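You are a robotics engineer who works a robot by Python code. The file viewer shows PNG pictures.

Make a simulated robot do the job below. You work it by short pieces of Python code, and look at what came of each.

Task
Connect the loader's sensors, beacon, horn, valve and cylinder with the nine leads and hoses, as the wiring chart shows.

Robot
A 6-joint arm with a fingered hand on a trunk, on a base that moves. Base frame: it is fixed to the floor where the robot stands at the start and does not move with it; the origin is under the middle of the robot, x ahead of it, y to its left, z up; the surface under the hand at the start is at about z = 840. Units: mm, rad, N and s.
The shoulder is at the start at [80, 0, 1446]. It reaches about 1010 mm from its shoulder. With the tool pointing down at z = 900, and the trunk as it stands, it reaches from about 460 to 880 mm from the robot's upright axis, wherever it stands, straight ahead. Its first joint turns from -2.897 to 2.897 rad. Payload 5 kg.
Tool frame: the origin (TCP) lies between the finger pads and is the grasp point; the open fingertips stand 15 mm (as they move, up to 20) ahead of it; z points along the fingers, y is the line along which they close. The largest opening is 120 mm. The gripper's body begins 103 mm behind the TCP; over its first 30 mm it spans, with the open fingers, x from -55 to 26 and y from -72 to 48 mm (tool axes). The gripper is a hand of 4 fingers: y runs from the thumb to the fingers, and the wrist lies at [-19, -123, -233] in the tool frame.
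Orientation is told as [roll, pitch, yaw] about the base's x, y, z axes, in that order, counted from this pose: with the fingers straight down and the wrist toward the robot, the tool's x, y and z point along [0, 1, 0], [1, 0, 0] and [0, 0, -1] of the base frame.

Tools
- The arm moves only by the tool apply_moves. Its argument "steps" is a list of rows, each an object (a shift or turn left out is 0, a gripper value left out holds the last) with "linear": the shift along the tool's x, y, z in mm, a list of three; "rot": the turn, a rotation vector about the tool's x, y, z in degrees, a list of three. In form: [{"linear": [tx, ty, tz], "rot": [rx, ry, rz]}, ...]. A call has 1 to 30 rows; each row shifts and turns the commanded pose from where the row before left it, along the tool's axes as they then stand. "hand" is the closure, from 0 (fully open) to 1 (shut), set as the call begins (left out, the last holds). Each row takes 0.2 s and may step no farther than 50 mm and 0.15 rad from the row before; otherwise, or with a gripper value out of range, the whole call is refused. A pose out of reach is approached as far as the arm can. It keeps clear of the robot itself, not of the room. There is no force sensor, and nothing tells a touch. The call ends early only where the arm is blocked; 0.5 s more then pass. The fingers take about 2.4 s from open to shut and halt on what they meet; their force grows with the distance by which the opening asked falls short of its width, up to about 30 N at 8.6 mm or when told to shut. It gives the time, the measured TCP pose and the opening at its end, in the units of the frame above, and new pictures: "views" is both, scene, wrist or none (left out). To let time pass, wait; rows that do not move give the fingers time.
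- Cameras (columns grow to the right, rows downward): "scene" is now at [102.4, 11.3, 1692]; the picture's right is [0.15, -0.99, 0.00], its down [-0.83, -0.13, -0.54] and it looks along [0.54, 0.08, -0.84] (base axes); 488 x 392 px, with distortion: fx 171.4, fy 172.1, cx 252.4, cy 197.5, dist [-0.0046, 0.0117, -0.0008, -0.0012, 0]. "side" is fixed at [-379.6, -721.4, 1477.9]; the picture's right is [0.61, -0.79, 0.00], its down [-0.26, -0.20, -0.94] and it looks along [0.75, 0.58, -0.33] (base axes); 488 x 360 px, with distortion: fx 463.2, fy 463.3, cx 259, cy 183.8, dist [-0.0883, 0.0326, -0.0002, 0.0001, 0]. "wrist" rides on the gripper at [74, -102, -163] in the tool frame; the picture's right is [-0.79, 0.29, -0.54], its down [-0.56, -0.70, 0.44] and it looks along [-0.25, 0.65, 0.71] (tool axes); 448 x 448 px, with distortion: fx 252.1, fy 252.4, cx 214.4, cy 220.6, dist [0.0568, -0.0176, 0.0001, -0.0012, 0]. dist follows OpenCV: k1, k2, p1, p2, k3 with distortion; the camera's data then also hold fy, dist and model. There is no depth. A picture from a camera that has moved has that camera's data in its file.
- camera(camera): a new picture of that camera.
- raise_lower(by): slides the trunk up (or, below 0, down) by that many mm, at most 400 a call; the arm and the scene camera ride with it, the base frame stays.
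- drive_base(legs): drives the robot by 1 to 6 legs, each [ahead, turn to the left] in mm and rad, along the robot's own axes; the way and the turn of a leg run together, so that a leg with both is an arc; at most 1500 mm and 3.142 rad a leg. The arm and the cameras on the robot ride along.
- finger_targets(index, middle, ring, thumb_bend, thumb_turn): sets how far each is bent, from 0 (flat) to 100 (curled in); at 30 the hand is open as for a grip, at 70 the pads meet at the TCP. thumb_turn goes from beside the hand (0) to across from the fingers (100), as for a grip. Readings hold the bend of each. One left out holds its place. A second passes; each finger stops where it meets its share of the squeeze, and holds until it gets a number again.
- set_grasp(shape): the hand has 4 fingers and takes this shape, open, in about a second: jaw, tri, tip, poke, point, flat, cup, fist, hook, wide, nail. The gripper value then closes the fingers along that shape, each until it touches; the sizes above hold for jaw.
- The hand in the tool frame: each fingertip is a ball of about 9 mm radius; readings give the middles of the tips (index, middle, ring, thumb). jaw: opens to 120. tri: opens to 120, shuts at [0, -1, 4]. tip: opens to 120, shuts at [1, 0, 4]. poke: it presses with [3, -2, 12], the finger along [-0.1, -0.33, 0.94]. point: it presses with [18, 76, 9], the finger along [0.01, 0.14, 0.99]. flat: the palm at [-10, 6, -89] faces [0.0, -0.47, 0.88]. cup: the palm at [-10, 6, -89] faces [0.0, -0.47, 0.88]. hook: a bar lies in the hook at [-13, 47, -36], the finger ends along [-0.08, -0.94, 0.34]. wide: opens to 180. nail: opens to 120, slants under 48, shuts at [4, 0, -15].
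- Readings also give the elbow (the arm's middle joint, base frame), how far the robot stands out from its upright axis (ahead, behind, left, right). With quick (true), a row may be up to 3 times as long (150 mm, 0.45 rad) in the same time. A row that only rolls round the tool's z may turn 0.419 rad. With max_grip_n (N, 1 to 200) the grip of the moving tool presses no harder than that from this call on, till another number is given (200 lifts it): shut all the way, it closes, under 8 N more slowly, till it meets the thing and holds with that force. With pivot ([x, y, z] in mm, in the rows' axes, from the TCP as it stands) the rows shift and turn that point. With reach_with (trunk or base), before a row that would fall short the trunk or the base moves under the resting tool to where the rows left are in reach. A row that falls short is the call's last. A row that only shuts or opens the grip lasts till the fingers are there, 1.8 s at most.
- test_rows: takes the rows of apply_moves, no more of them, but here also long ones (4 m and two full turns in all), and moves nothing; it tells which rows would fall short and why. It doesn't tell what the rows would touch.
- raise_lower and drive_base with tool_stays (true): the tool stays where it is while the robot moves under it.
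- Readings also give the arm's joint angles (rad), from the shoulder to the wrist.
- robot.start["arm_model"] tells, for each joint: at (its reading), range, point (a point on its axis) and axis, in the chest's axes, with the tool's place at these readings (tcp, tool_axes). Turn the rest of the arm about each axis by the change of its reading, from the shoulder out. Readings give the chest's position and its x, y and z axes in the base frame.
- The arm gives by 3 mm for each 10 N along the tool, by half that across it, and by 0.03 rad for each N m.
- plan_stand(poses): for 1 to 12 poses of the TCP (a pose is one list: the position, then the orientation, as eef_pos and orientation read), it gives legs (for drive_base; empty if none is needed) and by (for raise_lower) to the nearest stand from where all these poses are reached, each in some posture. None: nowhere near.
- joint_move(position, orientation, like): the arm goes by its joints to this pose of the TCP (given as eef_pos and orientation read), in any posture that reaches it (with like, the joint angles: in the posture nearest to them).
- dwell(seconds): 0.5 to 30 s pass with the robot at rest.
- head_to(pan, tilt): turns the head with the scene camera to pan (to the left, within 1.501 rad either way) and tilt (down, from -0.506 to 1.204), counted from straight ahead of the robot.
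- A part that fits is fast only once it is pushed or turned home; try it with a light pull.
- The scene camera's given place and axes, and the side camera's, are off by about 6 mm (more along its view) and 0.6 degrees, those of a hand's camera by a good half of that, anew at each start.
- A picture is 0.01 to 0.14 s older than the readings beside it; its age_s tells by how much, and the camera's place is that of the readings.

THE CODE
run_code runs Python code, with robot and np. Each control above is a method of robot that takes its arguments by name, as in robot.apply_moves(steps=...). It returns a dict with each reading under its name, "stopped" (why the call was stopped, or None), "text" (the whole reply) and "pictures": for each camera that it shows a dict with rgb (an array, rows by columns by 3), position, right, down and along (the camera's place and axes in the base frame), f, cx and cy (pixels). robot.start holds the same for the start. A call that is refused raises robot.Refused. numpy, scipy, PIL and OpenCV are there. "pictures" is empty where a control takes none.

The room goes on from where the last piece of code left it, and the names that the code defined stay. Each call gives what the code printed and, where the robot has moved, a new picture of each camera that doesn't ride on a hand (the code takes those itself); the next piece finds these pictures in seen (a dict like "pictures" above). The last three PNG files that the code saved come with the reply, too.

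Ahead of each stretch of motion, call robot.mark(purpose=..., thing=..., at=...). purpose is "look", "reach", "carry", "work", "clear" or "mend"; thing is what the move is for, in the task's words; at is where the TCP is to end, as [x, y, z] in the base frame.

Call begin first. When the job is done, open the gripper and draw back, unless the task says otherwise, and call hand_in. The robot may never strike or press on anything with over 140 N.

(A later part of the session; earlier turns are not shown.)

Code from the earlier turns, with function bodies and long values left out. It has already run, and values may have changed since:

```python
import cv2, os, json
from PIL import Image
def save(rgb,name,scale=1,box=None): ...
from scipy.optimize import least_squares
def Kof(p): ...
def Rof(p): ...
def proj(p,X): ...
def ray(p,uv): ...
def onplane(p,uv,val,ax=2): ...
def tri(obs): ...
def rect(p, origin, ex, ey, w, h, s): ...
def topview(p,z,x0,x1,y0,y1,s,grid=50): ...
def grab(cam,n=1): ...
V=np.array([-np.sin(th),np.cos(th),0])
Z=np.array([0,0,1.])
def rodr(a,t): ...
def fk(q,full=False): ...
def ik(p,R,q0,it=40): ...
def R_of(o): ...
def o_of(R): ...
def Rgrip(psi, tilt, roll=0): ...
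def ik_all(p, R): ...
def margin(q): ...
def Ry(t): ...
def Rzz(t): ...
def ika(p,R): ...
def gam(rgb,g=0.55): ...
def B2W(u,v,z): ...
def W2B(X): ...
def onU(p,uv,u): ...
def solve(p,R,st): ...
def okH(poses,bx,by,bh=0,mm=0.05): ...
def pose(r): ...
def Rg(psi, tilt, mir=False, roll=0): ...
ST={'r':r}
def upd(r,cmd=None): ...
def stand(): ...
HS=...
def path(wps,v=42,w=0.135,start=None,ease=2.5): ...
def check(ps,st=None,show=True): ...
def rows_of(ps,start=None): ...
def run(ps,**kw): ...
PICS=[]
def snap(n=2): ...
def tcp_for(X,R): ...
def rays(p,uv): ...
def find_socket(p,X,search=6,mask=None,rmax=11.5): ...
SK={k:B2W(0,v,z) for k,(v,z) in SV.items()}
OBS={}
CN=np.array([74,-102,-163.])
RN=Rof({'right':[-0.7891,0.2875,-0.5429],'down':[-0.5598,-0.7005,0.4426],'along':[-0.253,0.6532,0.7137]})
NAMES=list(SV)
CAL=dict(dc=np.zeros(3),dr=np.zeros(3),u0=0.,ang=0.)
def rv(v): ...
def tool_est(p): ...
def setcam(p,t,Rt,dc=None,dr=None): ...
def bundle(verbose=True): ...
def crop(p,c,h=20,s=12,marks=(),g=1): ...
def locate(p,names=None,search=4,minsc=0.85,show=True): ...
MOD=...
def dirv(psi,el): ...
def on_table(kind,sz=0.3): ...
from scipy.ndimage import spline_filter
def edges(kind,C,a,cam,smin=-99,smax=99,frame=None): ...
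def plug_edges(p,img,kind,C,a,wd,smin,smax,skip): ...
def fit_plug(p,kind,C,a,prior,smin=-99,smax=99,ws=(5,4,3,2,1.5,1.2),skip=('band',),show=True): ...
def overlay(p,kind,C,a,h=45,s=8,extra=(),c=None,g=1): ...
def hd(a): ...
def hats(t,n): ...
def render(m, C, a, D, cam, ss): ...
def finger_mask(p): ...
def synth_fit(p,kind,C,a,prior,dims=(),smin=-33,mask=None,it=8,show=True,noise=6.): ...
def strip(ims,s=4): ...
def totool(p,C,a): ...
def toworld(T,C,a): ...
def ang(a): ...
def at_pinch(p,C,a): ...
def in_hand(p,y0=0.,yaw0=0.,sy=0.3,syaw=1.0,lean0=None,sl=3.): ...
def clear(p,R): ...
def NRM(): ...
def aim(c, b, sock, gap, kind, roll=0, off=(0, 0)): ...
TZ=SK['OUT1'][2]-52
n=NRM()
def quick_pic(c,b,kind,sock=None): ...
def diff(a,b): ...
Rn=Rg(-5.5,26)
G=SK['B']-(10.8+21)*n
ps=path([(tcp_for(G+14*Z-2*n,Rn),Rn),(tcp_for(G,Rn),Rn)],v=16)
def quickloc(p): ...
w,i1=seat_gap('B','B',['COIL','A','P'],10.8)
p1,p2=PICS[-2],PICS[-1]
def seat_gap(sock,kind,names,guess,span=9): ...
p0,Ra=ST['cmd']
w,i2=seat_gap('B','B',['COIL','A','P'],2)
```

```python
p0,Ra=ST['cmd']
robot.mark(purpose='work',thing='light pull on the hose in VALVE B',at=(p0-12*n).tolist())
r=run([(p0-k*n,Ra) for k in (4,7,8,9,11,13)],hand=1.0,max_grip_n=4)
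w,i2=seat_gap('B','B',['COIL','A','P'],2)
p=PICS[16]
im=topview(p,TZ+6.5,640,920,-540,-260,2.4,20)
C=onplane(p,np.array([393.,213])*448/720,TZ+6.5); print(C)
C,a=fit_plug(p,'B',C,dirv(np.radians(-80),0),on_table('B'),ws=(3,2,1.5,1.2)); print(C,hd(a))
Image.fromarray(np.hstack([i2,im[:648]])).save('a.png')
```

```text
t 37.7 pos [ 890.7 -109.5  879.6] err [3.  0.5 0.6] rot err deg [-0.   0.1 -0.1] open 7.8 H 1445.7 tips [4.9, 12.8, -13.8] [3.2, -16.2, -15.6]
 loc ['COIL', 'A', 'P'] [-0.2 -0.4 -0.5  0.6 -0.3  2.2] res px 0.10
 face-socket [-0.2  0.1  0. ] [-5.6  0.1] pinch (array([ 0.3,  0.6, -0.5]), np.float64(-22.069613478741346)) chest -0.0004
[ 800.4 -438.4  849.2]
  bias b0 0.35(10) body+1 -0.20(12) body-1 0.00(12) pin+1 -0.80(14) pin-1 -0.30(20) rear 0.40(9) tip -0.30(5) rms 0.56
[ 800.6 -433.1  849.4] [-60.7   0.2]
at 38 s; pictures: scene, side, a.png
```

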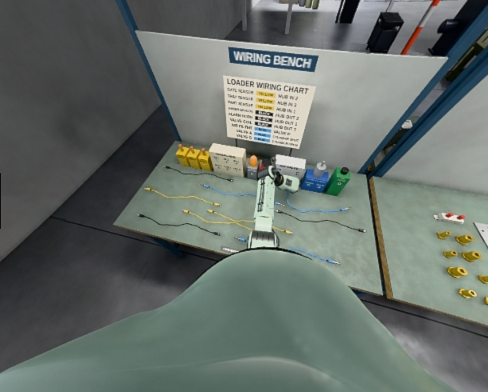

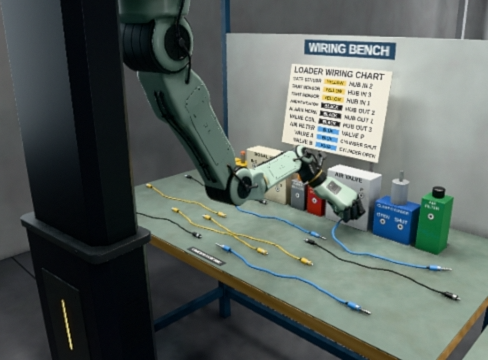

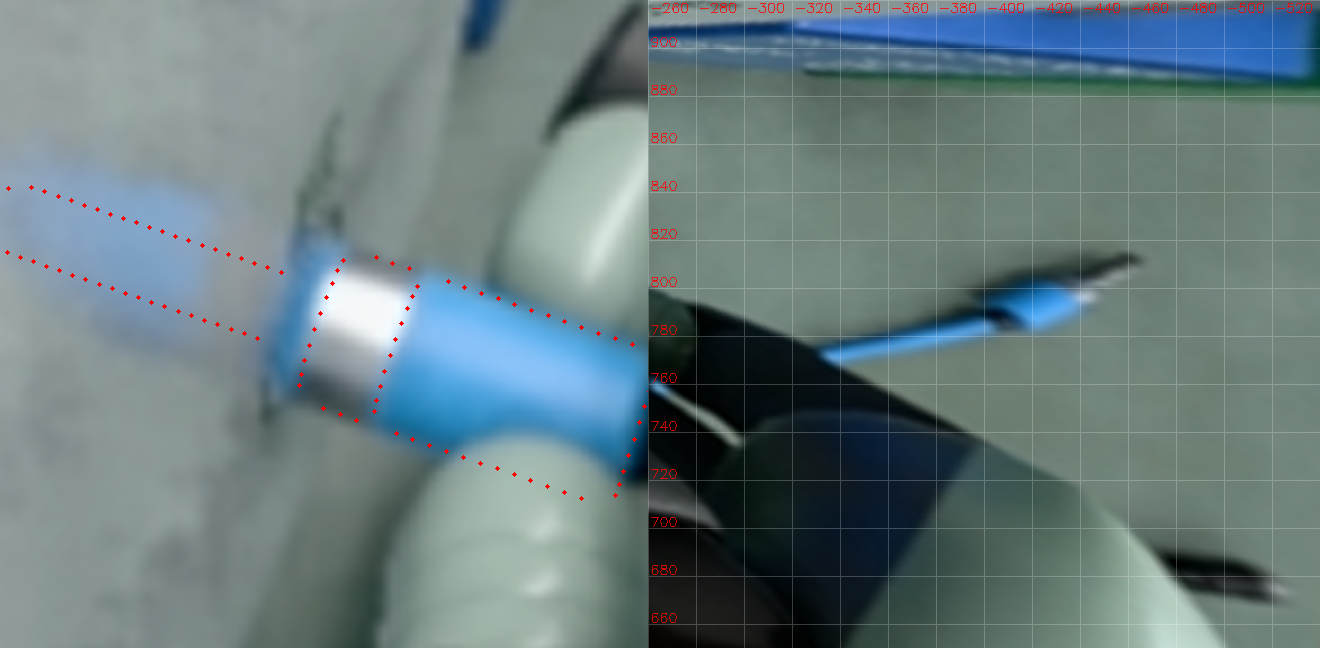

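```python
PIN=np.array([3.6,-1.0,-15.5]); TILT=24
def gposes(C,psi,tilt=None,s=-20,hs=(9.3,45)):
    R=Rg(psi,TILT if tilt is None else tilt); G=np.array([C[0],C[1],TZ])+s*dirv(np.radians(psi),0)
    return [(tcp_for(G+h*Z,R),R) for h in hs]
def sposes(k,lean=19): 
    R=Rg(-5.5,lean); return [(tcp_for(SK[k]-u*NRM(),R),R) for u in (15,80)]
for bx in (150,200,230,260,300):
    print(bx,[okH(gposes((800,-435),psi),bx,0) for psi in (-62,-68,-75)],okH(sposes('OPEN'),bx,0),okH(sposes('SHUT'),bx,0),okH(sposes('FILTER'),bx,0),okH(gposes((840,403),85),bx,0),okH(gposes((494,-343),-95),bx,0),okH(gposes((678,-517),-95),bx,0))
```

```text
150 [(1300, 1360), (1300, 1320), None] (1320, 1560) (1320, 1540) (1300, 1560) (1300, 1540) (1540, 1560) None
200 [(1300, 1440), (1300, 1420), (1320, 1380)] (1340, 1560) (1340, 1560) (1300, 1560) (1320, 1560) (1520, 1560) (1360, 1380)
230 [(1300, 1480), (1320, 1460), (1340, 1420)] (1340, 1560) (1340, 1560) (1320, 1560) (1340, 1560) (1520, 1560) (1380, 1420)
260 [(1300, 1520), (1340, 1500), (1360, 1460)] (1360, 1560) (1360, 1560) (1340, 1560) (1340, 1560) (1520, 1560) (1400, 1460)
300 [(1320, 1560), (1340, 1540), (1380, 1500)] (1360, 1560) (1360, 1560) (1340, 1560) (1360, 1560) (1480, 1560) (1400, 1500)
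at 38 s; pictures: none, as the robot has not moved
```

```python
def hover(C,psi,h=42,s=-20,tilt=None):
    (p,R),=gposes(C,psi,tilt,s,(9.3,)); d=R@(CN-PIN); d=d/d[2]; return p+h*np.array([0.85*d[0],0.85*d[1],1]),R
def leave(back=14,up=26):
    p0,Ra=ST['cmd']; return (p0-back*NRM()+up*Z,Ra)
ST['cmd']=pose(ST['r']); p0,Ra=ST['cmd']
hv=hover((803,-430),-68); hv0=(hv[0]-[110,0,0],hv[1])
ps=[ST['cmd']]*2+path([leave(),(np.array([770,-250,925.]),Rg(-36,25)),hv0]); o=check(ps); print(o[:,0].round(2).tolist())
robot.mark(purpose='clear',thing='blue hose in VALVE B, on to its other plug',at=hv0[0].tolist())
if o[:,0].min()>0.02:
    r=run(ps,hand=0.79,max_grip_n=5)
    robot.mark(purpose='reach',thing='blue hose, other plug',at=hv[0].tolist())
    r=upd(robot.drive_base(legs=[[110,0]])); print(r['eef_pos'],r['chest position'],r['robot x, y, heading'])
    w=snap(); save(w['rgb'],'w.png',2)
```

```text
rows 14 margin 0.24 table 41.6 boxes 15.3 elbow x 261 z 1079 q3 0.91
[0.65, 0.65, 0.61, 0.51, 0.42, 0.36, 0.33, 0.29, 0.26, 0.24, 0.24, 0.26, 0.28, 0.29]
t 41.7 pos [ 707.1 -406.4  878.3] err [ 0.6  0.8 -0.1] rot err deg [ 0.2  0.  -0. ] open 25.7 H 1445.7 tips [4.2, 20.8, -15.6] [3.4, -23.4, -16.1]
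[818.0, -407.7, 877.2] [260.5, -1.0, 1445.0] [260.4, -1.3, 0.004]
at 43 s; pictures: scene, side, w.png
```

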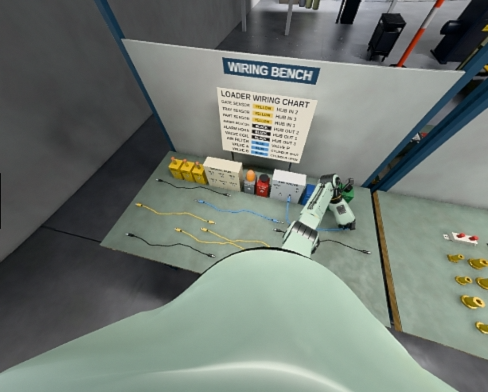

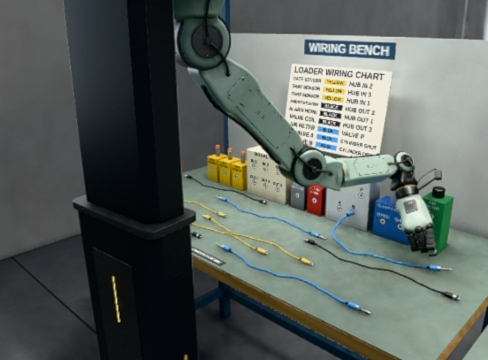

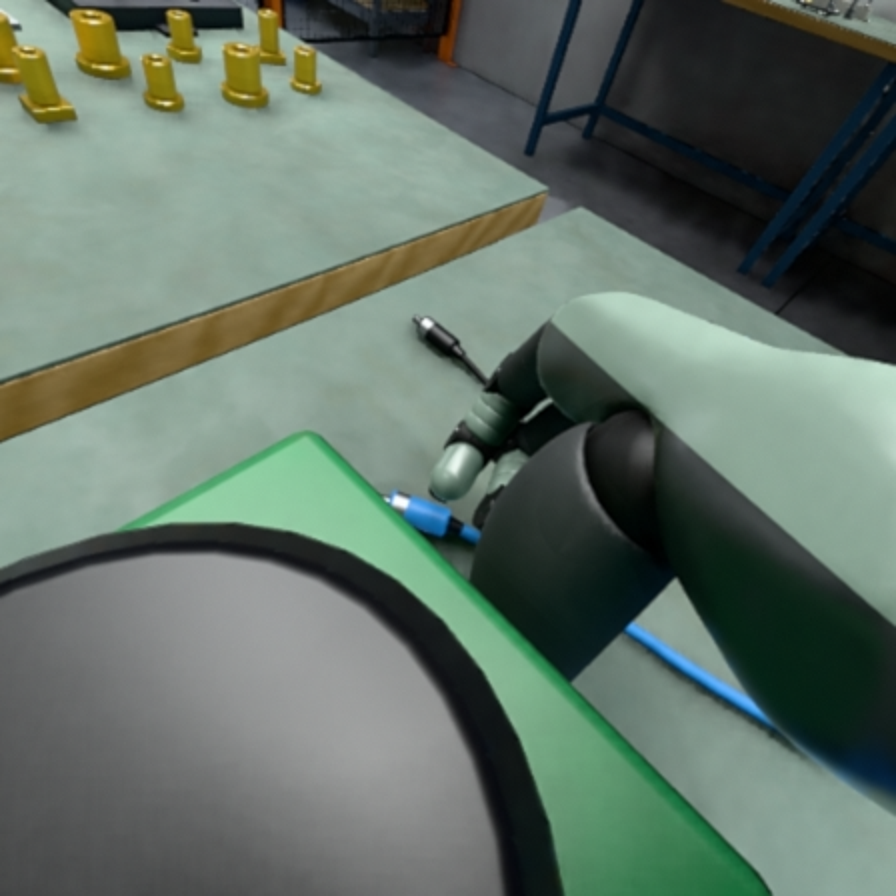

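```python
quickloc(w); print('cam',W2B(w['position']))
X,e=tri([(w,np.array([153.,215.5])),(PICS[16],np.array([388,25])*448/720)]); print('corner',W2B(X),e)
print('front right top corner on face',W2B(onU(w,[153.,215.5],-5.5)))
for z in (182,187,192): print(z,[W2B(onplane(w,uv,840+z)) for uv in [(0,282),(100,261),(200,290),(255,360),(277,440)]])
D5,_=grab('side',3)
Image.fromarray(rect(D5,B2W(30,-570,260),-V,-Z,180,140,5)).save('a.png')
C,a=fit_plug(w,'B',onplane(w,[194,249.5],TZ+6.5),dirv(np.radians(-70),0),on_table('B'),smax=-2,ws=(3,2,1.5,1.2),skip=('band','pin','body+1','tip')); print(C,hd(a))
Image.fromarray(overlay(w,'B',C,a,36,9)).save('b.png')
for tl in (24,20):
  for p_,R_ in gposes(C,hd(a)[0],tl): print(tl,W2B(p_+R_@CN),clear(p_,R_))
```

```text
loc [] [0. 0. 0. 0. 0. 0.] res px 0.00
cam [  22.5 -648.1  218. ]
corner [  -3.8 -683.4  165.2] [[-0.2, 0.3], [0.1, -0.0]]
front right top corner on face [  -5.5 -685.6  162.1]
182 [array([  26.7, -674.7,  182. ]), array([  16. , -669.7,  182. ]), array([   7.8, -656.4,  182. ]), array([   8.9, -644.6,  182. ]), array([  13.2, -638.1,  182. ])]
187 [array([  26.1, -671. ,  187. ]), array([  16.9, -666.7,  187. ]), array([   9.8, -655.2,  187. ]), array([  10.8, -645.1,  187. ]), array([  14.5, -639.4,  187. ])]
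192 [array([  25.5, -667.3,  192. ]), array([  17.8, -663.7,  192. ]), array([  11.9, -654. ,  192. ]), array([  12.7, -645.6,  192. ]), array([  15.8, -640.8,  192. ])]
  bias b0 -0.10(9) body-1 0.00(12) rear 0.00(10) rms 0.18
[ 798.2 -437.4  849.4] [-67.   0.]
24 [  -4.6 -666.6  175.4] (np.float64(-0.4440419858456153), np.float64(-22.0))
24 [  -4.6 -666.6  211.1] (np.float64(35.25595801415443), np.float64(8.91184434603656))
20 [   0.8 -676.6  174.7] (np.float64(-0.40521208599545844), np.float64(-22.0))
20 [   0.8 -676.6  210.4] (np.float64(35.29478791400459), np.float64(8.18896779655438))
at 43 s; pictures: a.png, b.png
```

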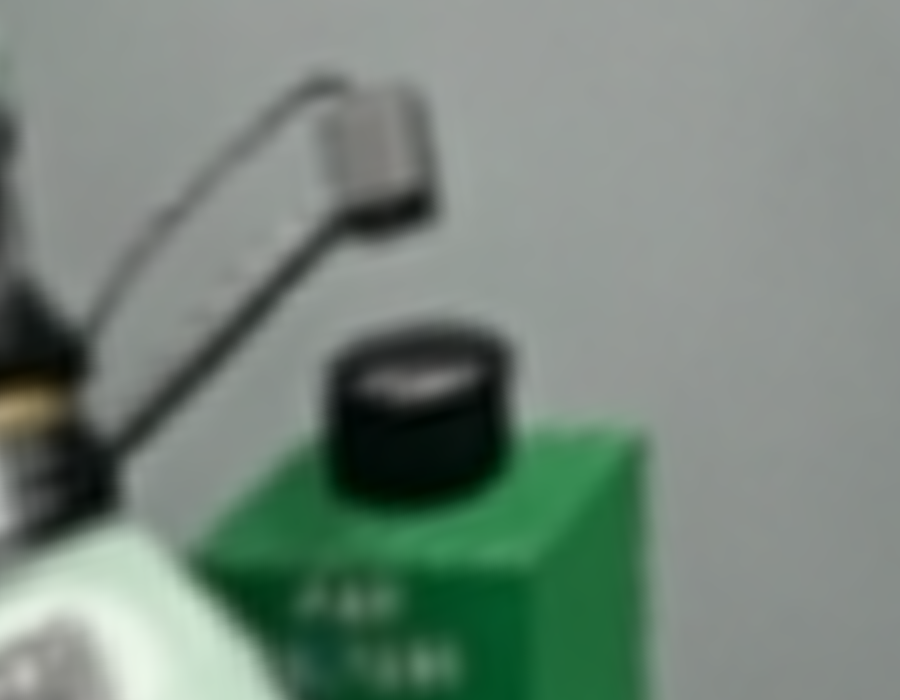

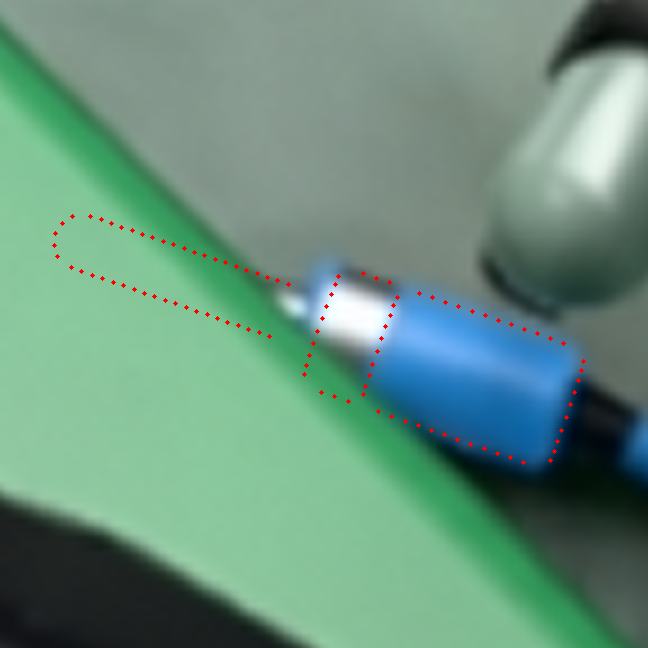

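```python
CA=RN[2]
HS=np.vstack([HS[:14],HS[15:16]]+[np.r_[CN+CAL['dc']-k*CA,12.5] for k in (4,13,22)]+[np.r_[CN+k*(np.array([5,-75,-140])-CN),4] for k in (0.2,0.4,0.6)])
BOX=[(268,328,102),(193,253,102),(118,178,102),(-104,92,179),(-191,-131,102),(-266,-206,102),(-447,-283,179),(-592,-468,112),(-685,-614,166)]
CYL=[(298,8,152),(223,8,152),(148,8,152),(-161,24,160),(-236,28,138),(-530,27,180),(-530,6,210),(-650,20,188)]
def clear(p,R):
    c=W2B(p+HS[:,:3]@R.T); c[:,0]+=3.0-CAL['ang']*c[:,1]; d=c[:,2]+840-TZ-HS[:,3]; db=np.full(len(c),1e3)
    for v0,v1,h in BOX:
        e=np.c_[np.maximum(np.maximum(-c[:,0],c[:,0]-70),0),np.maximum(np.maximum(v0-c[:,1],c[:,1]-v1),0),np.maximum(c[:,2]-h,0)]
        db=np.minimum(db,np.linalg.norm(e,axis=1)-HS[:,3])
    for v,rad,h in CYL:
        db=np.minimum(db,np.hypot(np.maximum(np.hypot(c[:,0]-35,c[:,1]-v)-rad,0),np.maximum(c[:,2]-h,0))-HS[:,3])
    db=np.minimum(db,120-c[:,0]-HS[:,3])
    return d.min(),db.min()
for ps_,ro in [(-67,0),(-72,-3),(-72,3),(-70,4),(-70,5)]:
    R_=Rg(ps_,23,False,ro); p_=tcp_for(np.r_[C[:2],TZ+9.5]-20*a,R_); print(ps_,ro,W2B(p_+R_@CN),clear(p_,R_),solve(p_,R_,stand())[1])
Cb,ab=C,a
for z in (846,849):
    out=[]
    for i in (1,2,3,7,12,16):
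        p=PICS[i]; C=onplane(PICS[2],proj(PICS[2],[776.5,-64.5,849])[0],z)
        C,a=fit_plug(p,'B',C,dirv(np.radians(-97.6),0),lambda C,a:np.r_[(C[2]-z)/0.05,a[2]/0.003,(hd(a)[0]+97.6)/0.5],ws=(4,3,2,1.5,1.2),skip=('band','pin','tip'),show=False); out.append(C[:2])
    print(z,np.array(out).tolist().__repr__()[:0],np.round(out,1).tolist())
```

```text
-67 0 [  -3.2 -669.2  175.5] (np.float64(-0.24333728119654552), np.float64(-6.9962365860440645)) 0.39262238292667906
-72 -3 [   7.8 -674.1  169.9] (np.float64(-1.1327272472675531), np.float64(-12.5)) 0.37606122400757735
-72 3 [  -7.9 -680.8  180.5] (np.float64(-0.7544892252243471), np.float64(4.005716068574554)) 0.3737339813383431
-70 4 [ -11.7 -679.   182.1] (np.float64(-1.0677346756049246), np.float64(6.766043768341223)) 0.38468018119386826
-70 5 [ -14.4 -680.3  183.6] (np.float64(-1.3805052894173286), np.float64(10.382668174376583)) 0.3869841222535224
846  [[774.5, -63.6], [774.1, -65.2], [774.3, -65.3], [774.2, -65.4], [774.2, -65.2], [774.4, -65.3]]
849  [[774.0, -61.0], [773.6, -64.0], [773.6, -64.0], [773.6, -63.6], [775.8, -64.6], [776.0, -64.8]]
at 43 s; pictures: none, as the robot has not moved
```

```python
TZ=839.8
C,a=fit_plug(w,'B',onplane(w,proj(w,Cb)[0],TZ+6.5),ab,lambda C,a:np.r_[(C[2]-TZ-6.5)/0.1,a[2]/0.003,(hd(a)[0]+68)/2],smax=-2,ws=(2,1.5,1.2),skip=('band','pin','body+1','tip')); print(C,hd(a))
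ST['cmd']=w['T']
Rn=Rg(-70,23,False,4.5); G=np.r_[C[:2],TZ+11.6]-21*a
ps=path([(tcp_for(G+[-1,0,17],Rn),Rn),(tcp_for(G,Rn),Rn)],v=14); o=check(ps); print(o[:,2])
robot.mark(purpose='reach',thing='blue hose, other plug',at=ps[-1][0].tolist())
if o[:,2].min()>4:
    r=run(ps)
    r=run([ST['cmd']],hand=1.0,max_grip_n=5)
    w=snap(); quickloc(w); i1=overlay(w,'B',C,a,45,7,c=(200,258))
    Image.fromarray(i1).save('a.png')
```

```text
bias b0 0.10(9) body-1 0.00(12) rear 0.20(10) rms 0.21
[ 796.2 -438.2  846.3] [-67.4  -0. ]
rows 7 margin 0.29 table 0.9 boxes 9.1 elbow x 295 z 1117 q3 0.92
[ 9.4 11.9 16.6 20.1 16.5 12.2  9.1]
t 45.3 pos [ 790.1 -421.7  837. ] err [ 0.9 -0.3  1.3] rot err deg [ 0.  0. -0.] open 25.7 H 1445.4 tips [4.2, 20.8, -15.6] [3.4, -23.4, -16.1]
t 47.0 pos [ 790.1 -421.6  836.9] err [ 0.9 -0.2  1.2] rot err deg [ 0.  0. -0.] open 6.9 H 1445.4 tips [5.2, 10.6, -15.2] [2.7, -15.9, -15.4]
 loc [] [0. 0. 0. 0. 0. 0.] res px 0.00
at 47 s; pictures: scene, side, a.png
```

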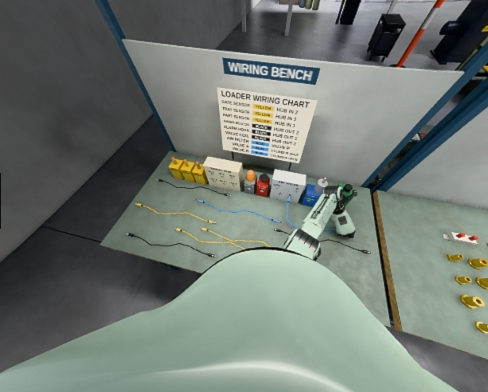

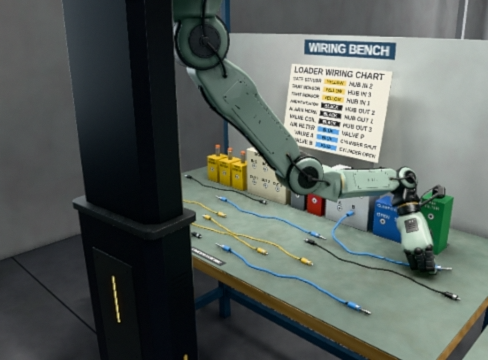

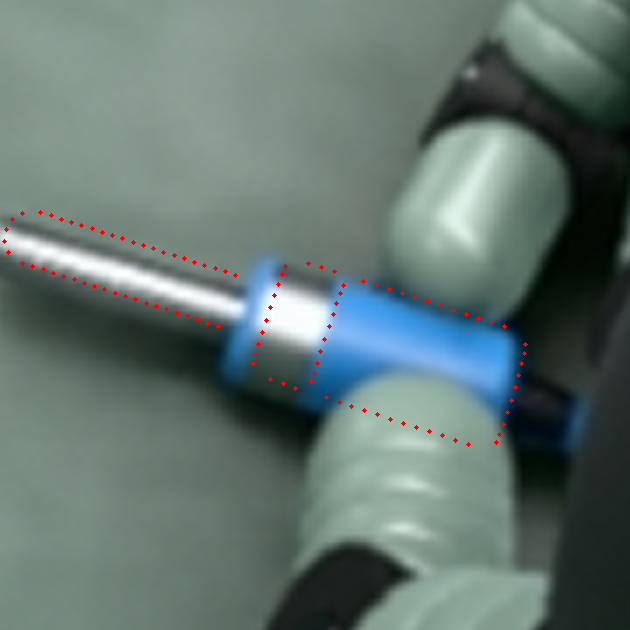

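```python
def fit_gripped(w,kind,C,a,show=True):
    w['mask']=finger_mask(w); z=TZ+MOD[kind]['r']-0.2
    C,a=fit_plug(w,kind,C,a,lambda C,a:np.r_[(C[2]-z)/0.7,a[2]/0.02,(at_pinch(w,C,a)[0][1]-0.3)/0.5],ws=(3,2,1.5,1.2),show=show); c,b=totool(w,C,a)
    print(' gripped',C,hd(a),'tool',c,ang(b),at_pinch(w,C,a)); return c,b
def bent(b,dl,yaw=None):
    l,y=ang(b); l=np.radians(l+dl); y=np.radians(y if yaw is None else yaw); return np.array([np.cos(l)*np.cos(y),np.sin(y),np.sin(l)*np.cos(y)])
c,b=fit_gripped(w,'B',C,a)
ST['cmd']=w['T']; p0,Ra=ST['cmd']
b1=bent(b,-4); c1=c+21*(b1-b)
tg=aim(c1,b1,'OPEN',22,'B')
lift=[(p0+[-1*k,0,8*k],Ra) for k in (1,2,3)]
ps=lift+path([(np.array([775,-340,885.]),Rg(-45,22)),tg],v=32,start=lift[-1],ease=2); o=check(ps); print(o[:,2].round(0))
robot.mark(purpose='carry',thing='blue hose to CYLINDER OPEN',at=tg[0].tolist())
r=run(ps,hand=1.0,max_grip_n=9)
w=snap(); save(w['rgb'],'w.png',2)
```

```text
bias b0 -0.15(10) b1 -0.20(10) body+1 0.60(1) body-1 0.10(12) pin-1 0.00(20) rear 0.15(6) tip -0.40(4) rms 0.27
 gripped [ 797.7 -438.1  846.9] [-67.1  -0.9] tool [21.3 -2.8 -2.6] [24.  -2.8] (array([-1.8,  0.9,  4.2]), np.float64(-20.983100958285927))
rows 13 margin 0.29 table 9.2 boxes 15.1 elbow x 158 z 1044 q3 0.94
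[15. 21. 25. 28. 44. 61. 58. 63. 72. 63. 62. 60. 59.]
t 50.1 pos [ 828.1 -215.3  885.6] err [-0.1 -2.2  1.8] rot err deg [-0.2 -0.3  0.1] open 4.5 H 1445.4 tips [4.4, 10.8, -14.2] [3.3, -14.9, -15.7]
at 50 s; pictures: scene, side, w.png
```

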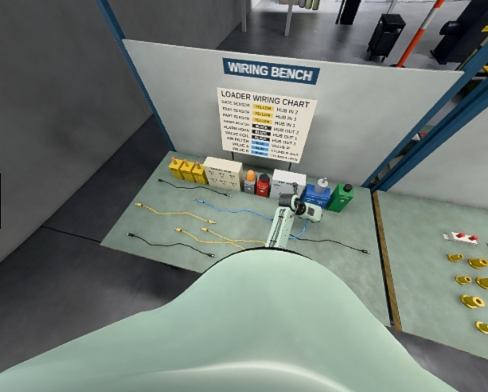

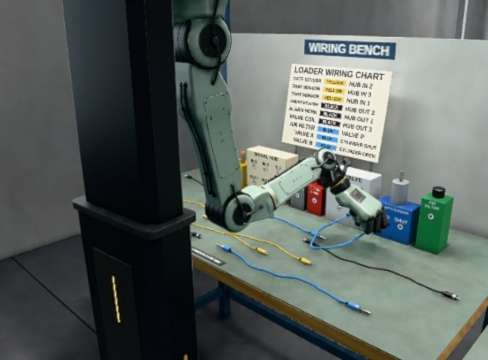

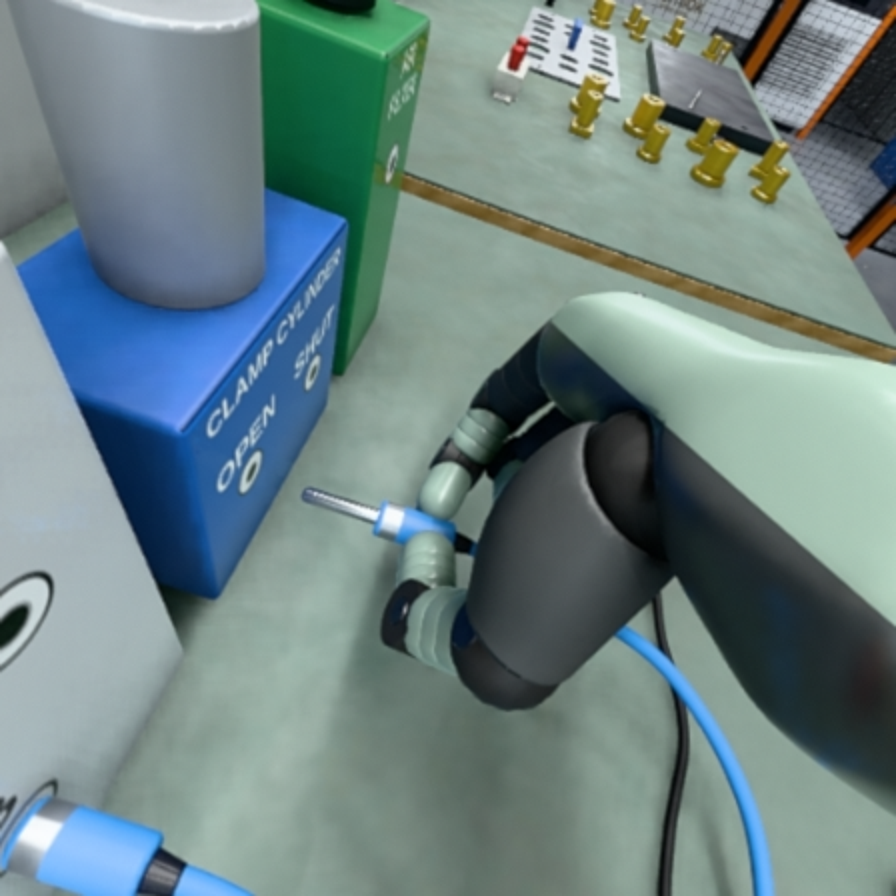

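```python
def align(w,kind,sock,names,c,b,full=True,lean_sd=4,yaw_sd=2.0,skip=('band',)):
    locate(w,names,search=4,minsc=0.58)
    if full: bundle(False)
    else: quickloc(w)
    w['mask']=finger_mask(w); l0,y0=ang(b)
    C,a=fit_plug(w,kind,*toworld(w['T'],c,b),in_hand(w,0.4,y0,sy=0.4,syaw=yaw_sd,lean0=l0,sl=lean_sd),ws=(4,3,2,1.5,1.2,1.2),skip=skip); c,b=totool(w,C,a)
    Lp=MOD[kind]['Lp']; d=W2B(C+Lp*a)-W2B(SK[sock])
    print(' plug',hd(a),'tool',c,ang(b),at_pinch(w,C,a),'tip-socket',d)
    ST['cmd']=w['T']
    return c,b,overlay(w,kind,C,a,55,9,[tuple(proj(w,SK[sock])[0])],c=(182,252),g=0.8)[200:800]
c,b,im=align(w,'B','OPEN',['OPEN','SHUT','FILTER'],c1,b1); Image.fromarray(im).save('a.png')
```

```text
23 {'OPEN': (np.float64(0.89), [-0.6, -1.1]), 'SHUT': (np.float64(0.86), [-0.8, -0.8]), 'FILTER': (np.float64(0.8), [-0.9, -0.2])}
dc [-1.6 -1.6 -2.1] +- [0.6 0.5 0.9] dr mrad [-4.   0.6 -4.8] +- [1.7 0.9 2.4] u0 -3.1+-1.0 ang 0.32 deg rms px 0.03
bad {}
  bias b0 -0.20(10) b1 -0.25(10) body+1 0.10(1) body-1 0.00(12) pin+1 0.30(20) pin-1 0.30(20) rear -0.10(5) tip 1.00(5) rms 0.38
 plug [-2.3  2.6] tool [22.4 -4.  -3.5] [17.7 -5.9] (array([-1.6,  0.2,  5. ]), np.float64(-21.206902954826383)) tip-socket [-22.5   2.7   2.6]
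at 50 s; pictures: a.png
```

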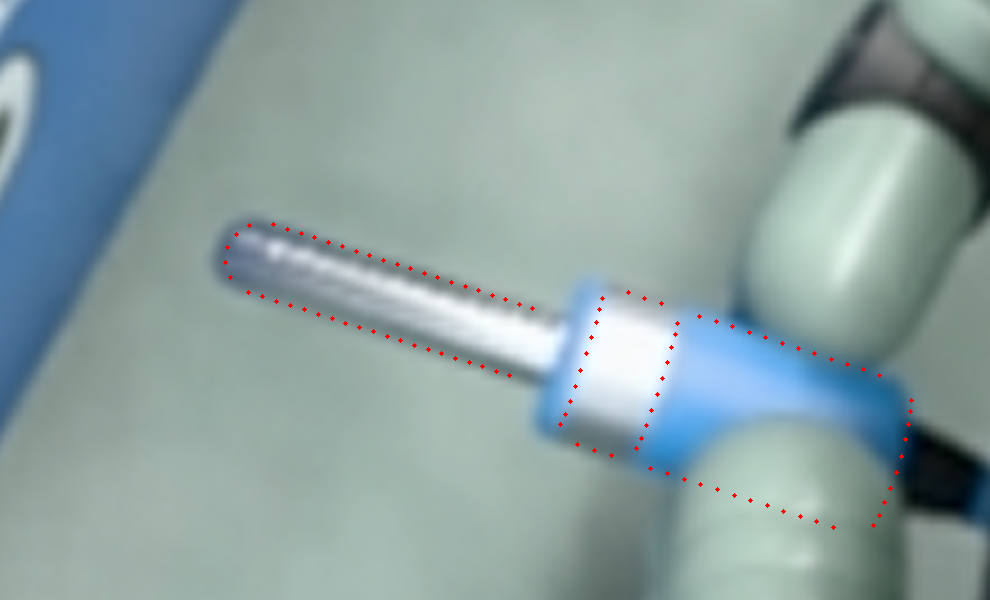

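```python
MOD['B'].update(Lp=30.0,L=29.4,band=(-8.45,-1.6),rp=3.1)
def oop(p,C,a,a0): d=C-p['position']; d/=np.linalg.norm(d); return np.degrees((a-a0)@d)
for i,g in [(16,10.8),(17,10.9),(19,0.3),(20,0.2)]:
    p=PICS[i]; C0=SK['B']-g*n
    C,a=fit_plug(p,'B',C0,n,lambda C,a:np.r_[(C[2]-C0[2])/0.2,(a-n)/0.3],smax=max(g-2,0),ws=(1.5,1.2,1.2)); print(i,'oop',oop(p,C,a,n).round(1),hd(a),W2B(C)-W2B(C0))
for i,C0,ps_ in [(9,[838.5,58.5,846.3],86.4),(10,[838.5,58.5,846.3],88),(22,[797.7,-438.1,846.3],-67),(7,[774.3,-65.3,846.3],-97.6)]:
    p=PICS[i]; a0=dirv(np.radians(ps_),0)
    C,a=fit_plug(p,'B',np.array(C0),a0,lambda C,a:np.r_[(C[2]-846.3)/0.2,(a-a0)/0.3],ws=(3,2,1.5,1.2,1.2)); print(i,hd(a),at_pinch(p,C,a) if i!=7 else '')
C,a=fit_plug(w,'B',*toworld(w['T'],c,b),in_hand(w,0.4,-2.8,sy=0.4,syaw=2,lean0=20,sl=4),ws=(2,1.5,1.2,1.2)); c,b=totool(w,C,a)
print(hd(a),c,ang(b),at_pinch(w,C,a),W2B(C+30*a)-W2B(SK['OPEN']))
```

```text
bias b0 0.00(10) b1 0.05(10) body+1 0.10(12) body-1 0.20(12) pin+1 0.10(5) pin-1 0.30(4) rear 0.15(10) rms 0.23
16 oop 1.1 [-6.1 -1. ] [-0.   0.2  0. ]
  bias b0 0.05(10) b1 0.00(10) body+1 0.20(3) body-1 0.00(12) pin+1 0.10(5) pin-1 0.10(5) rear 0.20(6) rms 0.18
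17 oop -1.6 [-3.9  0.9] [ 0.1 -0.4  0. ]
  bias b0 0.00(10) b1 0.00(10) body+1 0.40(1) body-1 0.00(12) rear 0.30(7) rms 0.23
19 oop -1.3 [-4.2  0.7] [ 0.1 -0.5  0. ]
  bias b0 0.10(10) b1 0.00(10) body+1 0.20(3) body-1 0.10(12) rear 0.25(8) rms 0.22
20 oop -0.5 [-5.4  0.5] [0.1 0.1 0. ]
  bias b0 0.05(10) b1 0.00(10) body+1 -0.35(2) body-1 0.00(12) pin-1 0.00(20) rear 0.00(3) tip 0.10(5) rms 0.27
9 [85.1 -2.6] (array([-1.2, -2.8,  3.5]), np.float64(-16.537236947397005))
  bias b0 0.10(9) b1 0.05(10) body-1 0.05(12) pin-1 0.00(20) rear 0.60(1) tip -0.20(5) rms 0.30
10 [88.  -0.7] (array([-1.7,  0.3,  5.1]), np.float64(-16.908438750856625))
  bias b0 0.00(10) b1 -0.10(10) body+1 0.60(1) body-1 0.05(12) pin-1 0.00(20) rear 0.15(6) tip -0.20(5) rms 0.33
22 [-66.5  -0.4] (array([-2. ,  1.4,  4.9]), np.float64(-21.064175519712492))
  bias b0 0.45(10) b1 0.50(9) body+1 0.30(12) body-1 0.20(12) pin+1 -0.10(20) pin-1 -0.30(7) rear 0.40(9) rms 0.39
7 [-100.     7.8] 
  bias b0 -0.10(10) b1 -0.05(10) body+1 0.10(1) body-1 -0.05(12) pin+1 0.00(20) pin-1 0.10(20) rear -0.10(5) tip 0.20(5) rms 0.26
[-2.2  2.8] [22.4 -3.9 -3.4] [17.6 -6. ] (array([-1.6,  0.3,  5.2]), np.float64(-21.248414774495544)) [-21.6   2.8   2.6]
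at 50 s; pictures: none, as the robot has not moved
```

```python
ps=path([aim(c,b,'OPEN',8,'B'),aim(c,b,'OPEN',-7,'B')],v=8); check(ps); check([aim(c,b,'OPEN',-32,'B')])
robot.mark(purpose='work',thing='blue hose into CYLINDER OPEN',at=aim(c,b,'OPEN',-30,'B')[0].tolist())
r=run(ps)
w,im=seat_gap('OPEN','B',['SHUT','FILTER'],23,5); Image.fromarray(im).save('a.png')
print(ang(totool(w,SK['OPEN'],NRM())[1]))
```

```text
rows 6 margin 0.46 table 51.1 boxes 34.2 elbow x 163 z 1045 q3 1.61
rows 1 margin 0.48 table 51.2 boxes 9.2 elbow x 224 z 1063 q3 1.52
t 52.0 pos [ 855.  -217.4  885.3] err [-0.1 -1.4  0.5] rot err deg [ 0.1  0.3 -0.4] open 4.6 H 1445.4 tips [6.4, 11.0, -14.3] [3.3, -14.9, -15.7]
 loc ['FILTER'] [ 0.8 -0.8  4.5 -0.6  0.   0.3] res px 0.05
 face-socket [-23.   -4.4   0. ] [-6.  -0.4] pinch (array([-2.7,  2.8,  9.4]), np.float64(-19.577782538674143)) chest 0.0
[17.3 -6.3]
at 52 s; pictures: scene, side, a.png
```

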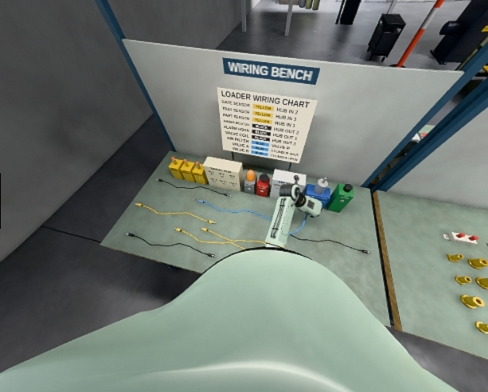

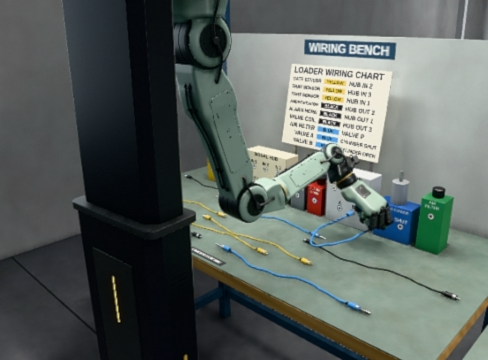

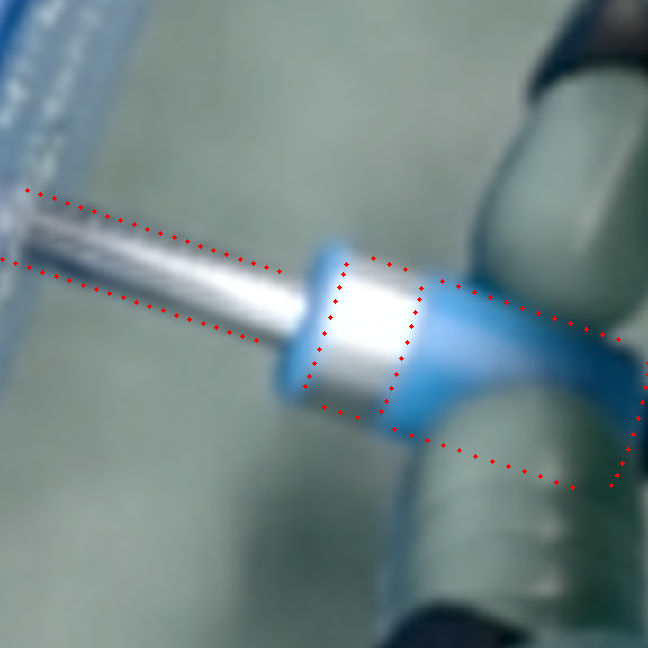

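```python
OBS.pop((w['id'],'FILTER'))
def locate(p,names=None,search=4,minsc=0.85,show=True):
    t,Rt=tool_est(p); setcam(p,t,Rt); got={}
    for k in (names or NAMES):
        d=SK[k]-p['position']
        if d@NRM()/np.linalg.norm(d)<0.085: continue
        uv,sc=find_socket(p,SK[k],search)
        if uv is not None and sc>minsc: OBS[(p['id'],k)]=uv; got[k]=(round(float(sc),2),np.round(uv-proj(p,SK[k])[0],1).tolist())
    if show: print(p['id'],got)
    return got
p0,Ra=ST['cmd']; n=NRM()
ps=[(p0+k*n-min(2,k/6)*Z,Ra) for k in (2,5,8,11,14,17,20,23,26,28.5,30.5,31)]
r=run(ps,hand=1.0,max_grip_n=26)
w,im=seat_gap('OPEN','B',[],4,10); Image.fromarray(np.hstack([im,cv2.resize(w['rgb'],(648,648))])).save('a.png')
```

```text
t 54.6 pos [ 881.1 -218.9  883.9] err [-4.9  0.   1.1] rot err deg [-0.   0.3 -0.5] open 3.3 H 1446.0 tips [4.6, 10.9, -14.3] [-0.7, -14.5, -17.1]
 loc [] [0. 0. 0. 0. 0. 0.] res px 0.00
 face-socket [-13.5   0.1   0. ] [-5.5  0. ] pinch (array([-1.4, -0.1,  4.5]), np.float64(-7.0487510952438495)) chest 0.0017
at 55 s; pictures: scene, side, a.png
```

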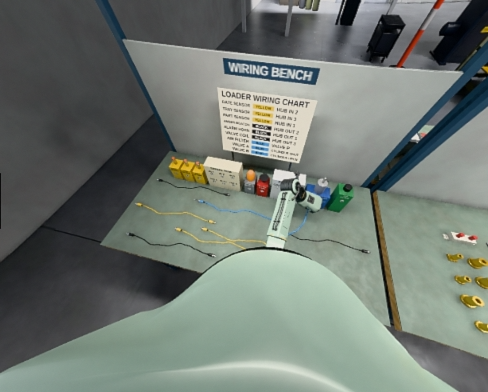

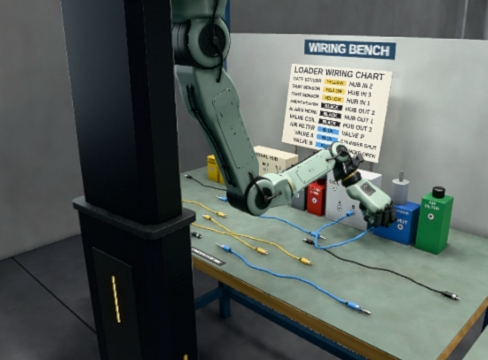

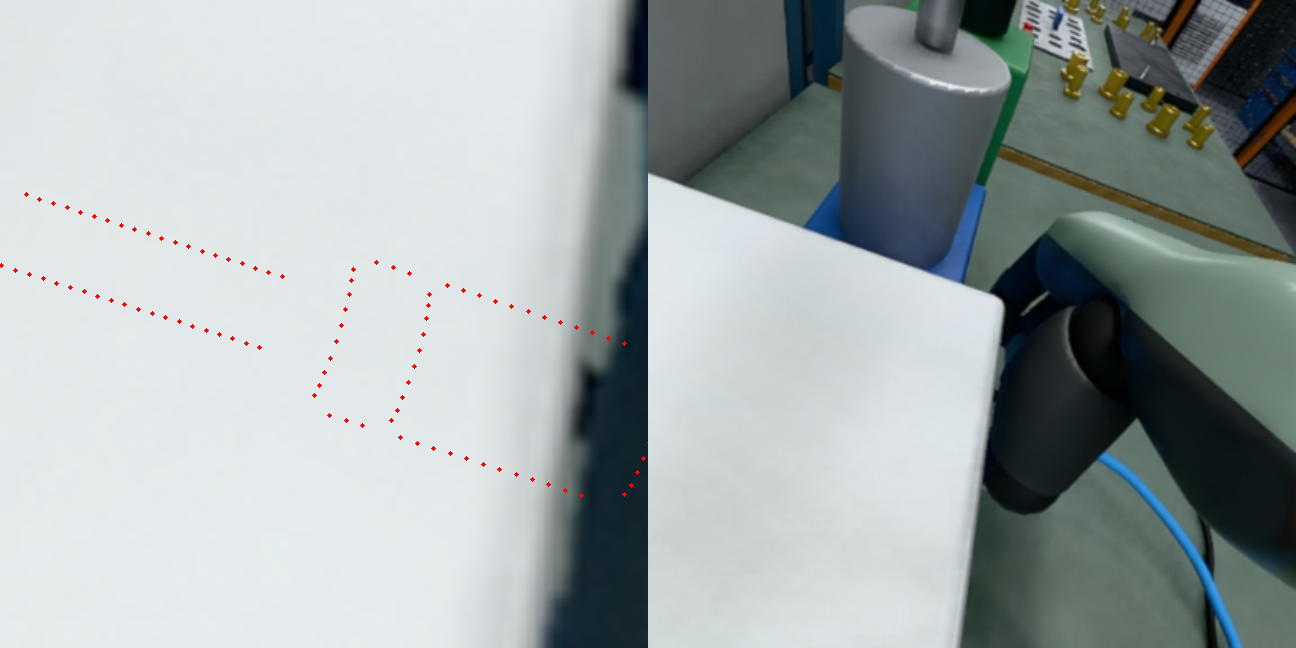

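```python
def axis_marks(p,sock,ss): return [tuple(proj(p,SK[sock]-s*NRM())[0]) for s in ss]
Image.fromarray(crop(w,proj(w,SK['OPEN']-38*n)[0],16,20,axis_marks(w,'OPEN',(29.4,37.5,45)),0.45)).save('a.png')
```

```text
at 55 s; pictures: a.png
```

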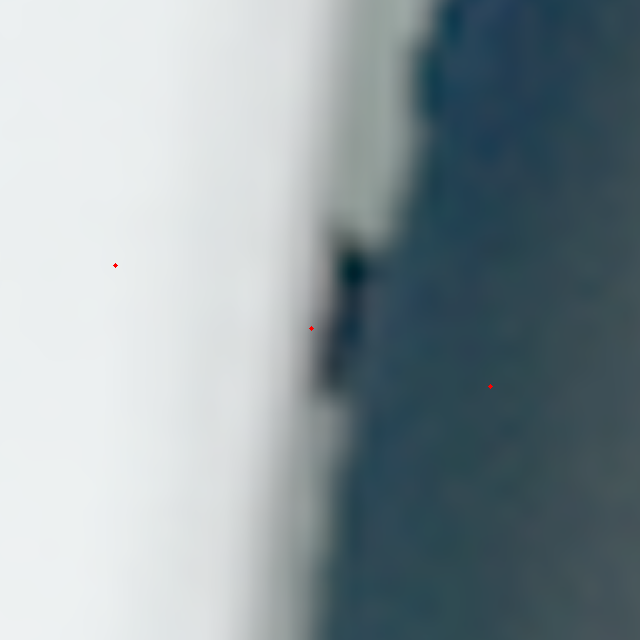

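```python
p0,Ra=ST['cmd']
r=run([(p0+k*n,Ra) for k in (1.5,3,3.5)]); print(r['chest axes'][0])
w=snap(); quickloc(w); i1=crop(w,proj(w,SK['OPEN']-38*n)[0],16,15,axis_marks(w,'OPEN',(29.4,37.5,45)),0.45)
def pull_test(name):
    p0,Ra=ST['cmd']; n=NRM(); back=max((p0-pose(ST['r'])[0])@n,0)
    robot.mark(purpose='work',thing='light pull on '+name,at=(p0-(back+5)*n).tolist())
    r=run([(p0-k*n,Ra) for k in (back*0.6,back,back+1,back+3,back+5.5)],hand=1.0,max_grip_n=4); print(' chest',r['chest axes'][0][2]); return r
r=pull_test('the hose in CYLINDER OPEN')
w=snap(); quickloc(w); i2=crop(w,proj(w,SK['OPEN']-28*n)[0],16,15,axis_marks(w,'OPEN',(20,29.4,37.5)),0.45)
Image.fromarray(np.hstack([i1,i2])).save('a.png')
```

```text
t 55.4 pos [ 885.2 -219.4  883.5] err [-4.3 -0.1  0.7] rot err deg [-0.   0.3 -0.5] open 3.3 H 1445.5 tips [4.6, 10.9, -14.3] [-0.7, -14.5, -17.1]
[1.0, -0.0014, 0.0024]
 loc [] [0. 0. 0. 0. 0. 0.] res px 0.00
t 56.9 pos [ 881.8 -220.7  884.2] err [ 2.  -2.4  1.4] rot err deg [-0.   0.2 -0.4] open 4.7 H 1446.1 tips [4.6, 10.9, -14.3] [1.1, -15.1, -17.2]
 chest 0.0001
 loc [] [0. 0. 0. 0. 0. 0.] res px 0.00
at 57 s; pictures: scene, side, a.png
```

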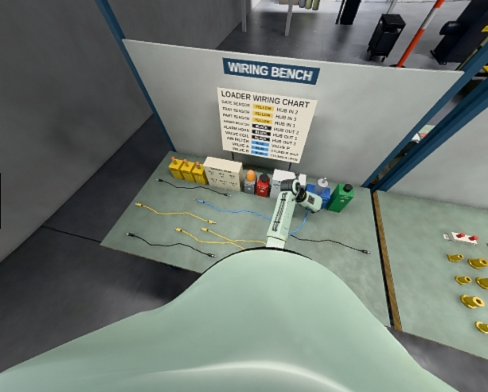

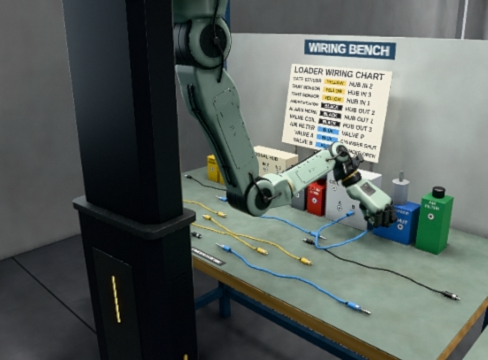

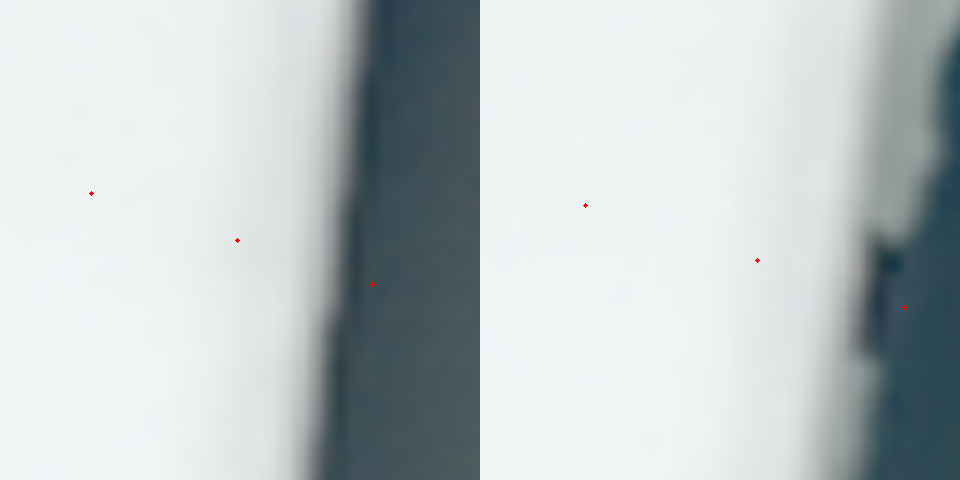

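```python
def overview(x0=430,x1=1010,y0=-560,y1=790,s=1.05):
    d,_=grab('side',2); c_,_=grab('scene',2); ST['D'],ST['C']=d,c_
    return np.vstack([topview(c_,846,x0,x1,y0,y1,s,100),topview(d,846,x0,x1,y0,y1,s,100)])
Image.fromarray(overview()).save('a.png')
FP=dict(B1r=(774,-65,-97.6),B3r=(494,-343,-95),Y2r=(611,-135,-95),Y3r=(589,3,-95),K2r=(550,231,-95),Y1r=(720,280,-95))
for bx,by,bh in [(300,300,0),(340,300,0),(340,335,0),(380,335,0),(300,380,-0.35),(340,390,-0.35),(370,400,-0.4)]:
    print((bx,by,bh),{k:[okH(gposes((x,y),ps+d,hs=(11,35)),bx,by,bh,0.03) for d in (0,8)] for k,(x,y,ps) in FP.items() if k in('B1r','B3r','Y2r','Y3r')},[okH(sposes(k),bx,by,bh) for k in ('SHUT','FILTER','A','GATE')])
```

```text
(300, 300, 0) {'B1r': [(1460, 1460), (1460, 1520)], 'B3r': [(1300, 1500), (1300, 1520)], 'Y2r': [(1440, 1560), (1420, 1560)], 'Y3r': [(1540, 1560), (1500, 1560)]} [(1300, 1520), (1300, 1460), (1340, 1560), (1420, 1460)]
(340, 300, 0) {'B1r': [(1480, 1500), (1480, 1540)], 'B3r': [(1300, 1520), (1320, 1540)], 'Y2r': [(1440, 1560), (1400, 1560)], 'Y3r': [(1520, 1560), (1500, 1560)]} [(1300, 1540), (1300, 1520), (1360, 1560), (1440, 1500)]
(340, 335, 0) {'B1r': [(1460, 1500), (1440, 1540)], 'B3r': [(1300, 1480), (1300, 1500)], 'Y2r': [(1420, 1560), (1380, 1560)], 'Y3r': [(1500, 1560), (1460, 1560)]} [(1300, 1520), (1300, 1460), (1360, 1560), (1460, 1540)]
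(380, 335, 0) {'B1r': [(1480, 1540), (1460, 1560)], 'B3r': [(1300, 1500), (1300, 1520)], 'Y2r': [(1400, 1560), (1360, 1560)], 'Y3r': [(1480, 1560), (1440, 1560)]} [(1300, 1540), (1300, 1500), (1360, 1560), (1480, 1560)]
(300, 380, -0.35) {'B1r': [(1420, 1460), (1420, 1480)], 'B3r': [(1300, 1440), (1300, 1460)], 'Y2r': [(1400, 1560), (1380, 1560)], 'Y3r': [(1500, 1560), (1480, 1560)]} [(1300, 1440), (1300, 1340), (1340, 1560), (1420, 1500)]
(340, 390, -0.35) {'B1r': [(1440, 1500), (1420, 1520)], 'B3r': [(1300, 1440), (1300, 1480)], 'Y2r': [(1400, 1560), (1360, 1560)], 'Y3r': [(1480, 1560), (1440, 1560)]} [(1300, 1480), (1300, 1400), (1340, 1560), (1440, 1560)]
(370, 400, -0.4) {'B1r': [(1440, 1520), (1420, 1540)], 'B3r': [(1300, 1440), (1300, 1480)], 'Y2r': [(1380, 1560), (1340, 1560)], 'Y3r': [(1460, 1560), (1420, 1560)]} [(1300, 1500), (1300, 1420), (1360, 1560), (1460, 1560)]
at 57 s; pictures: a.png
```

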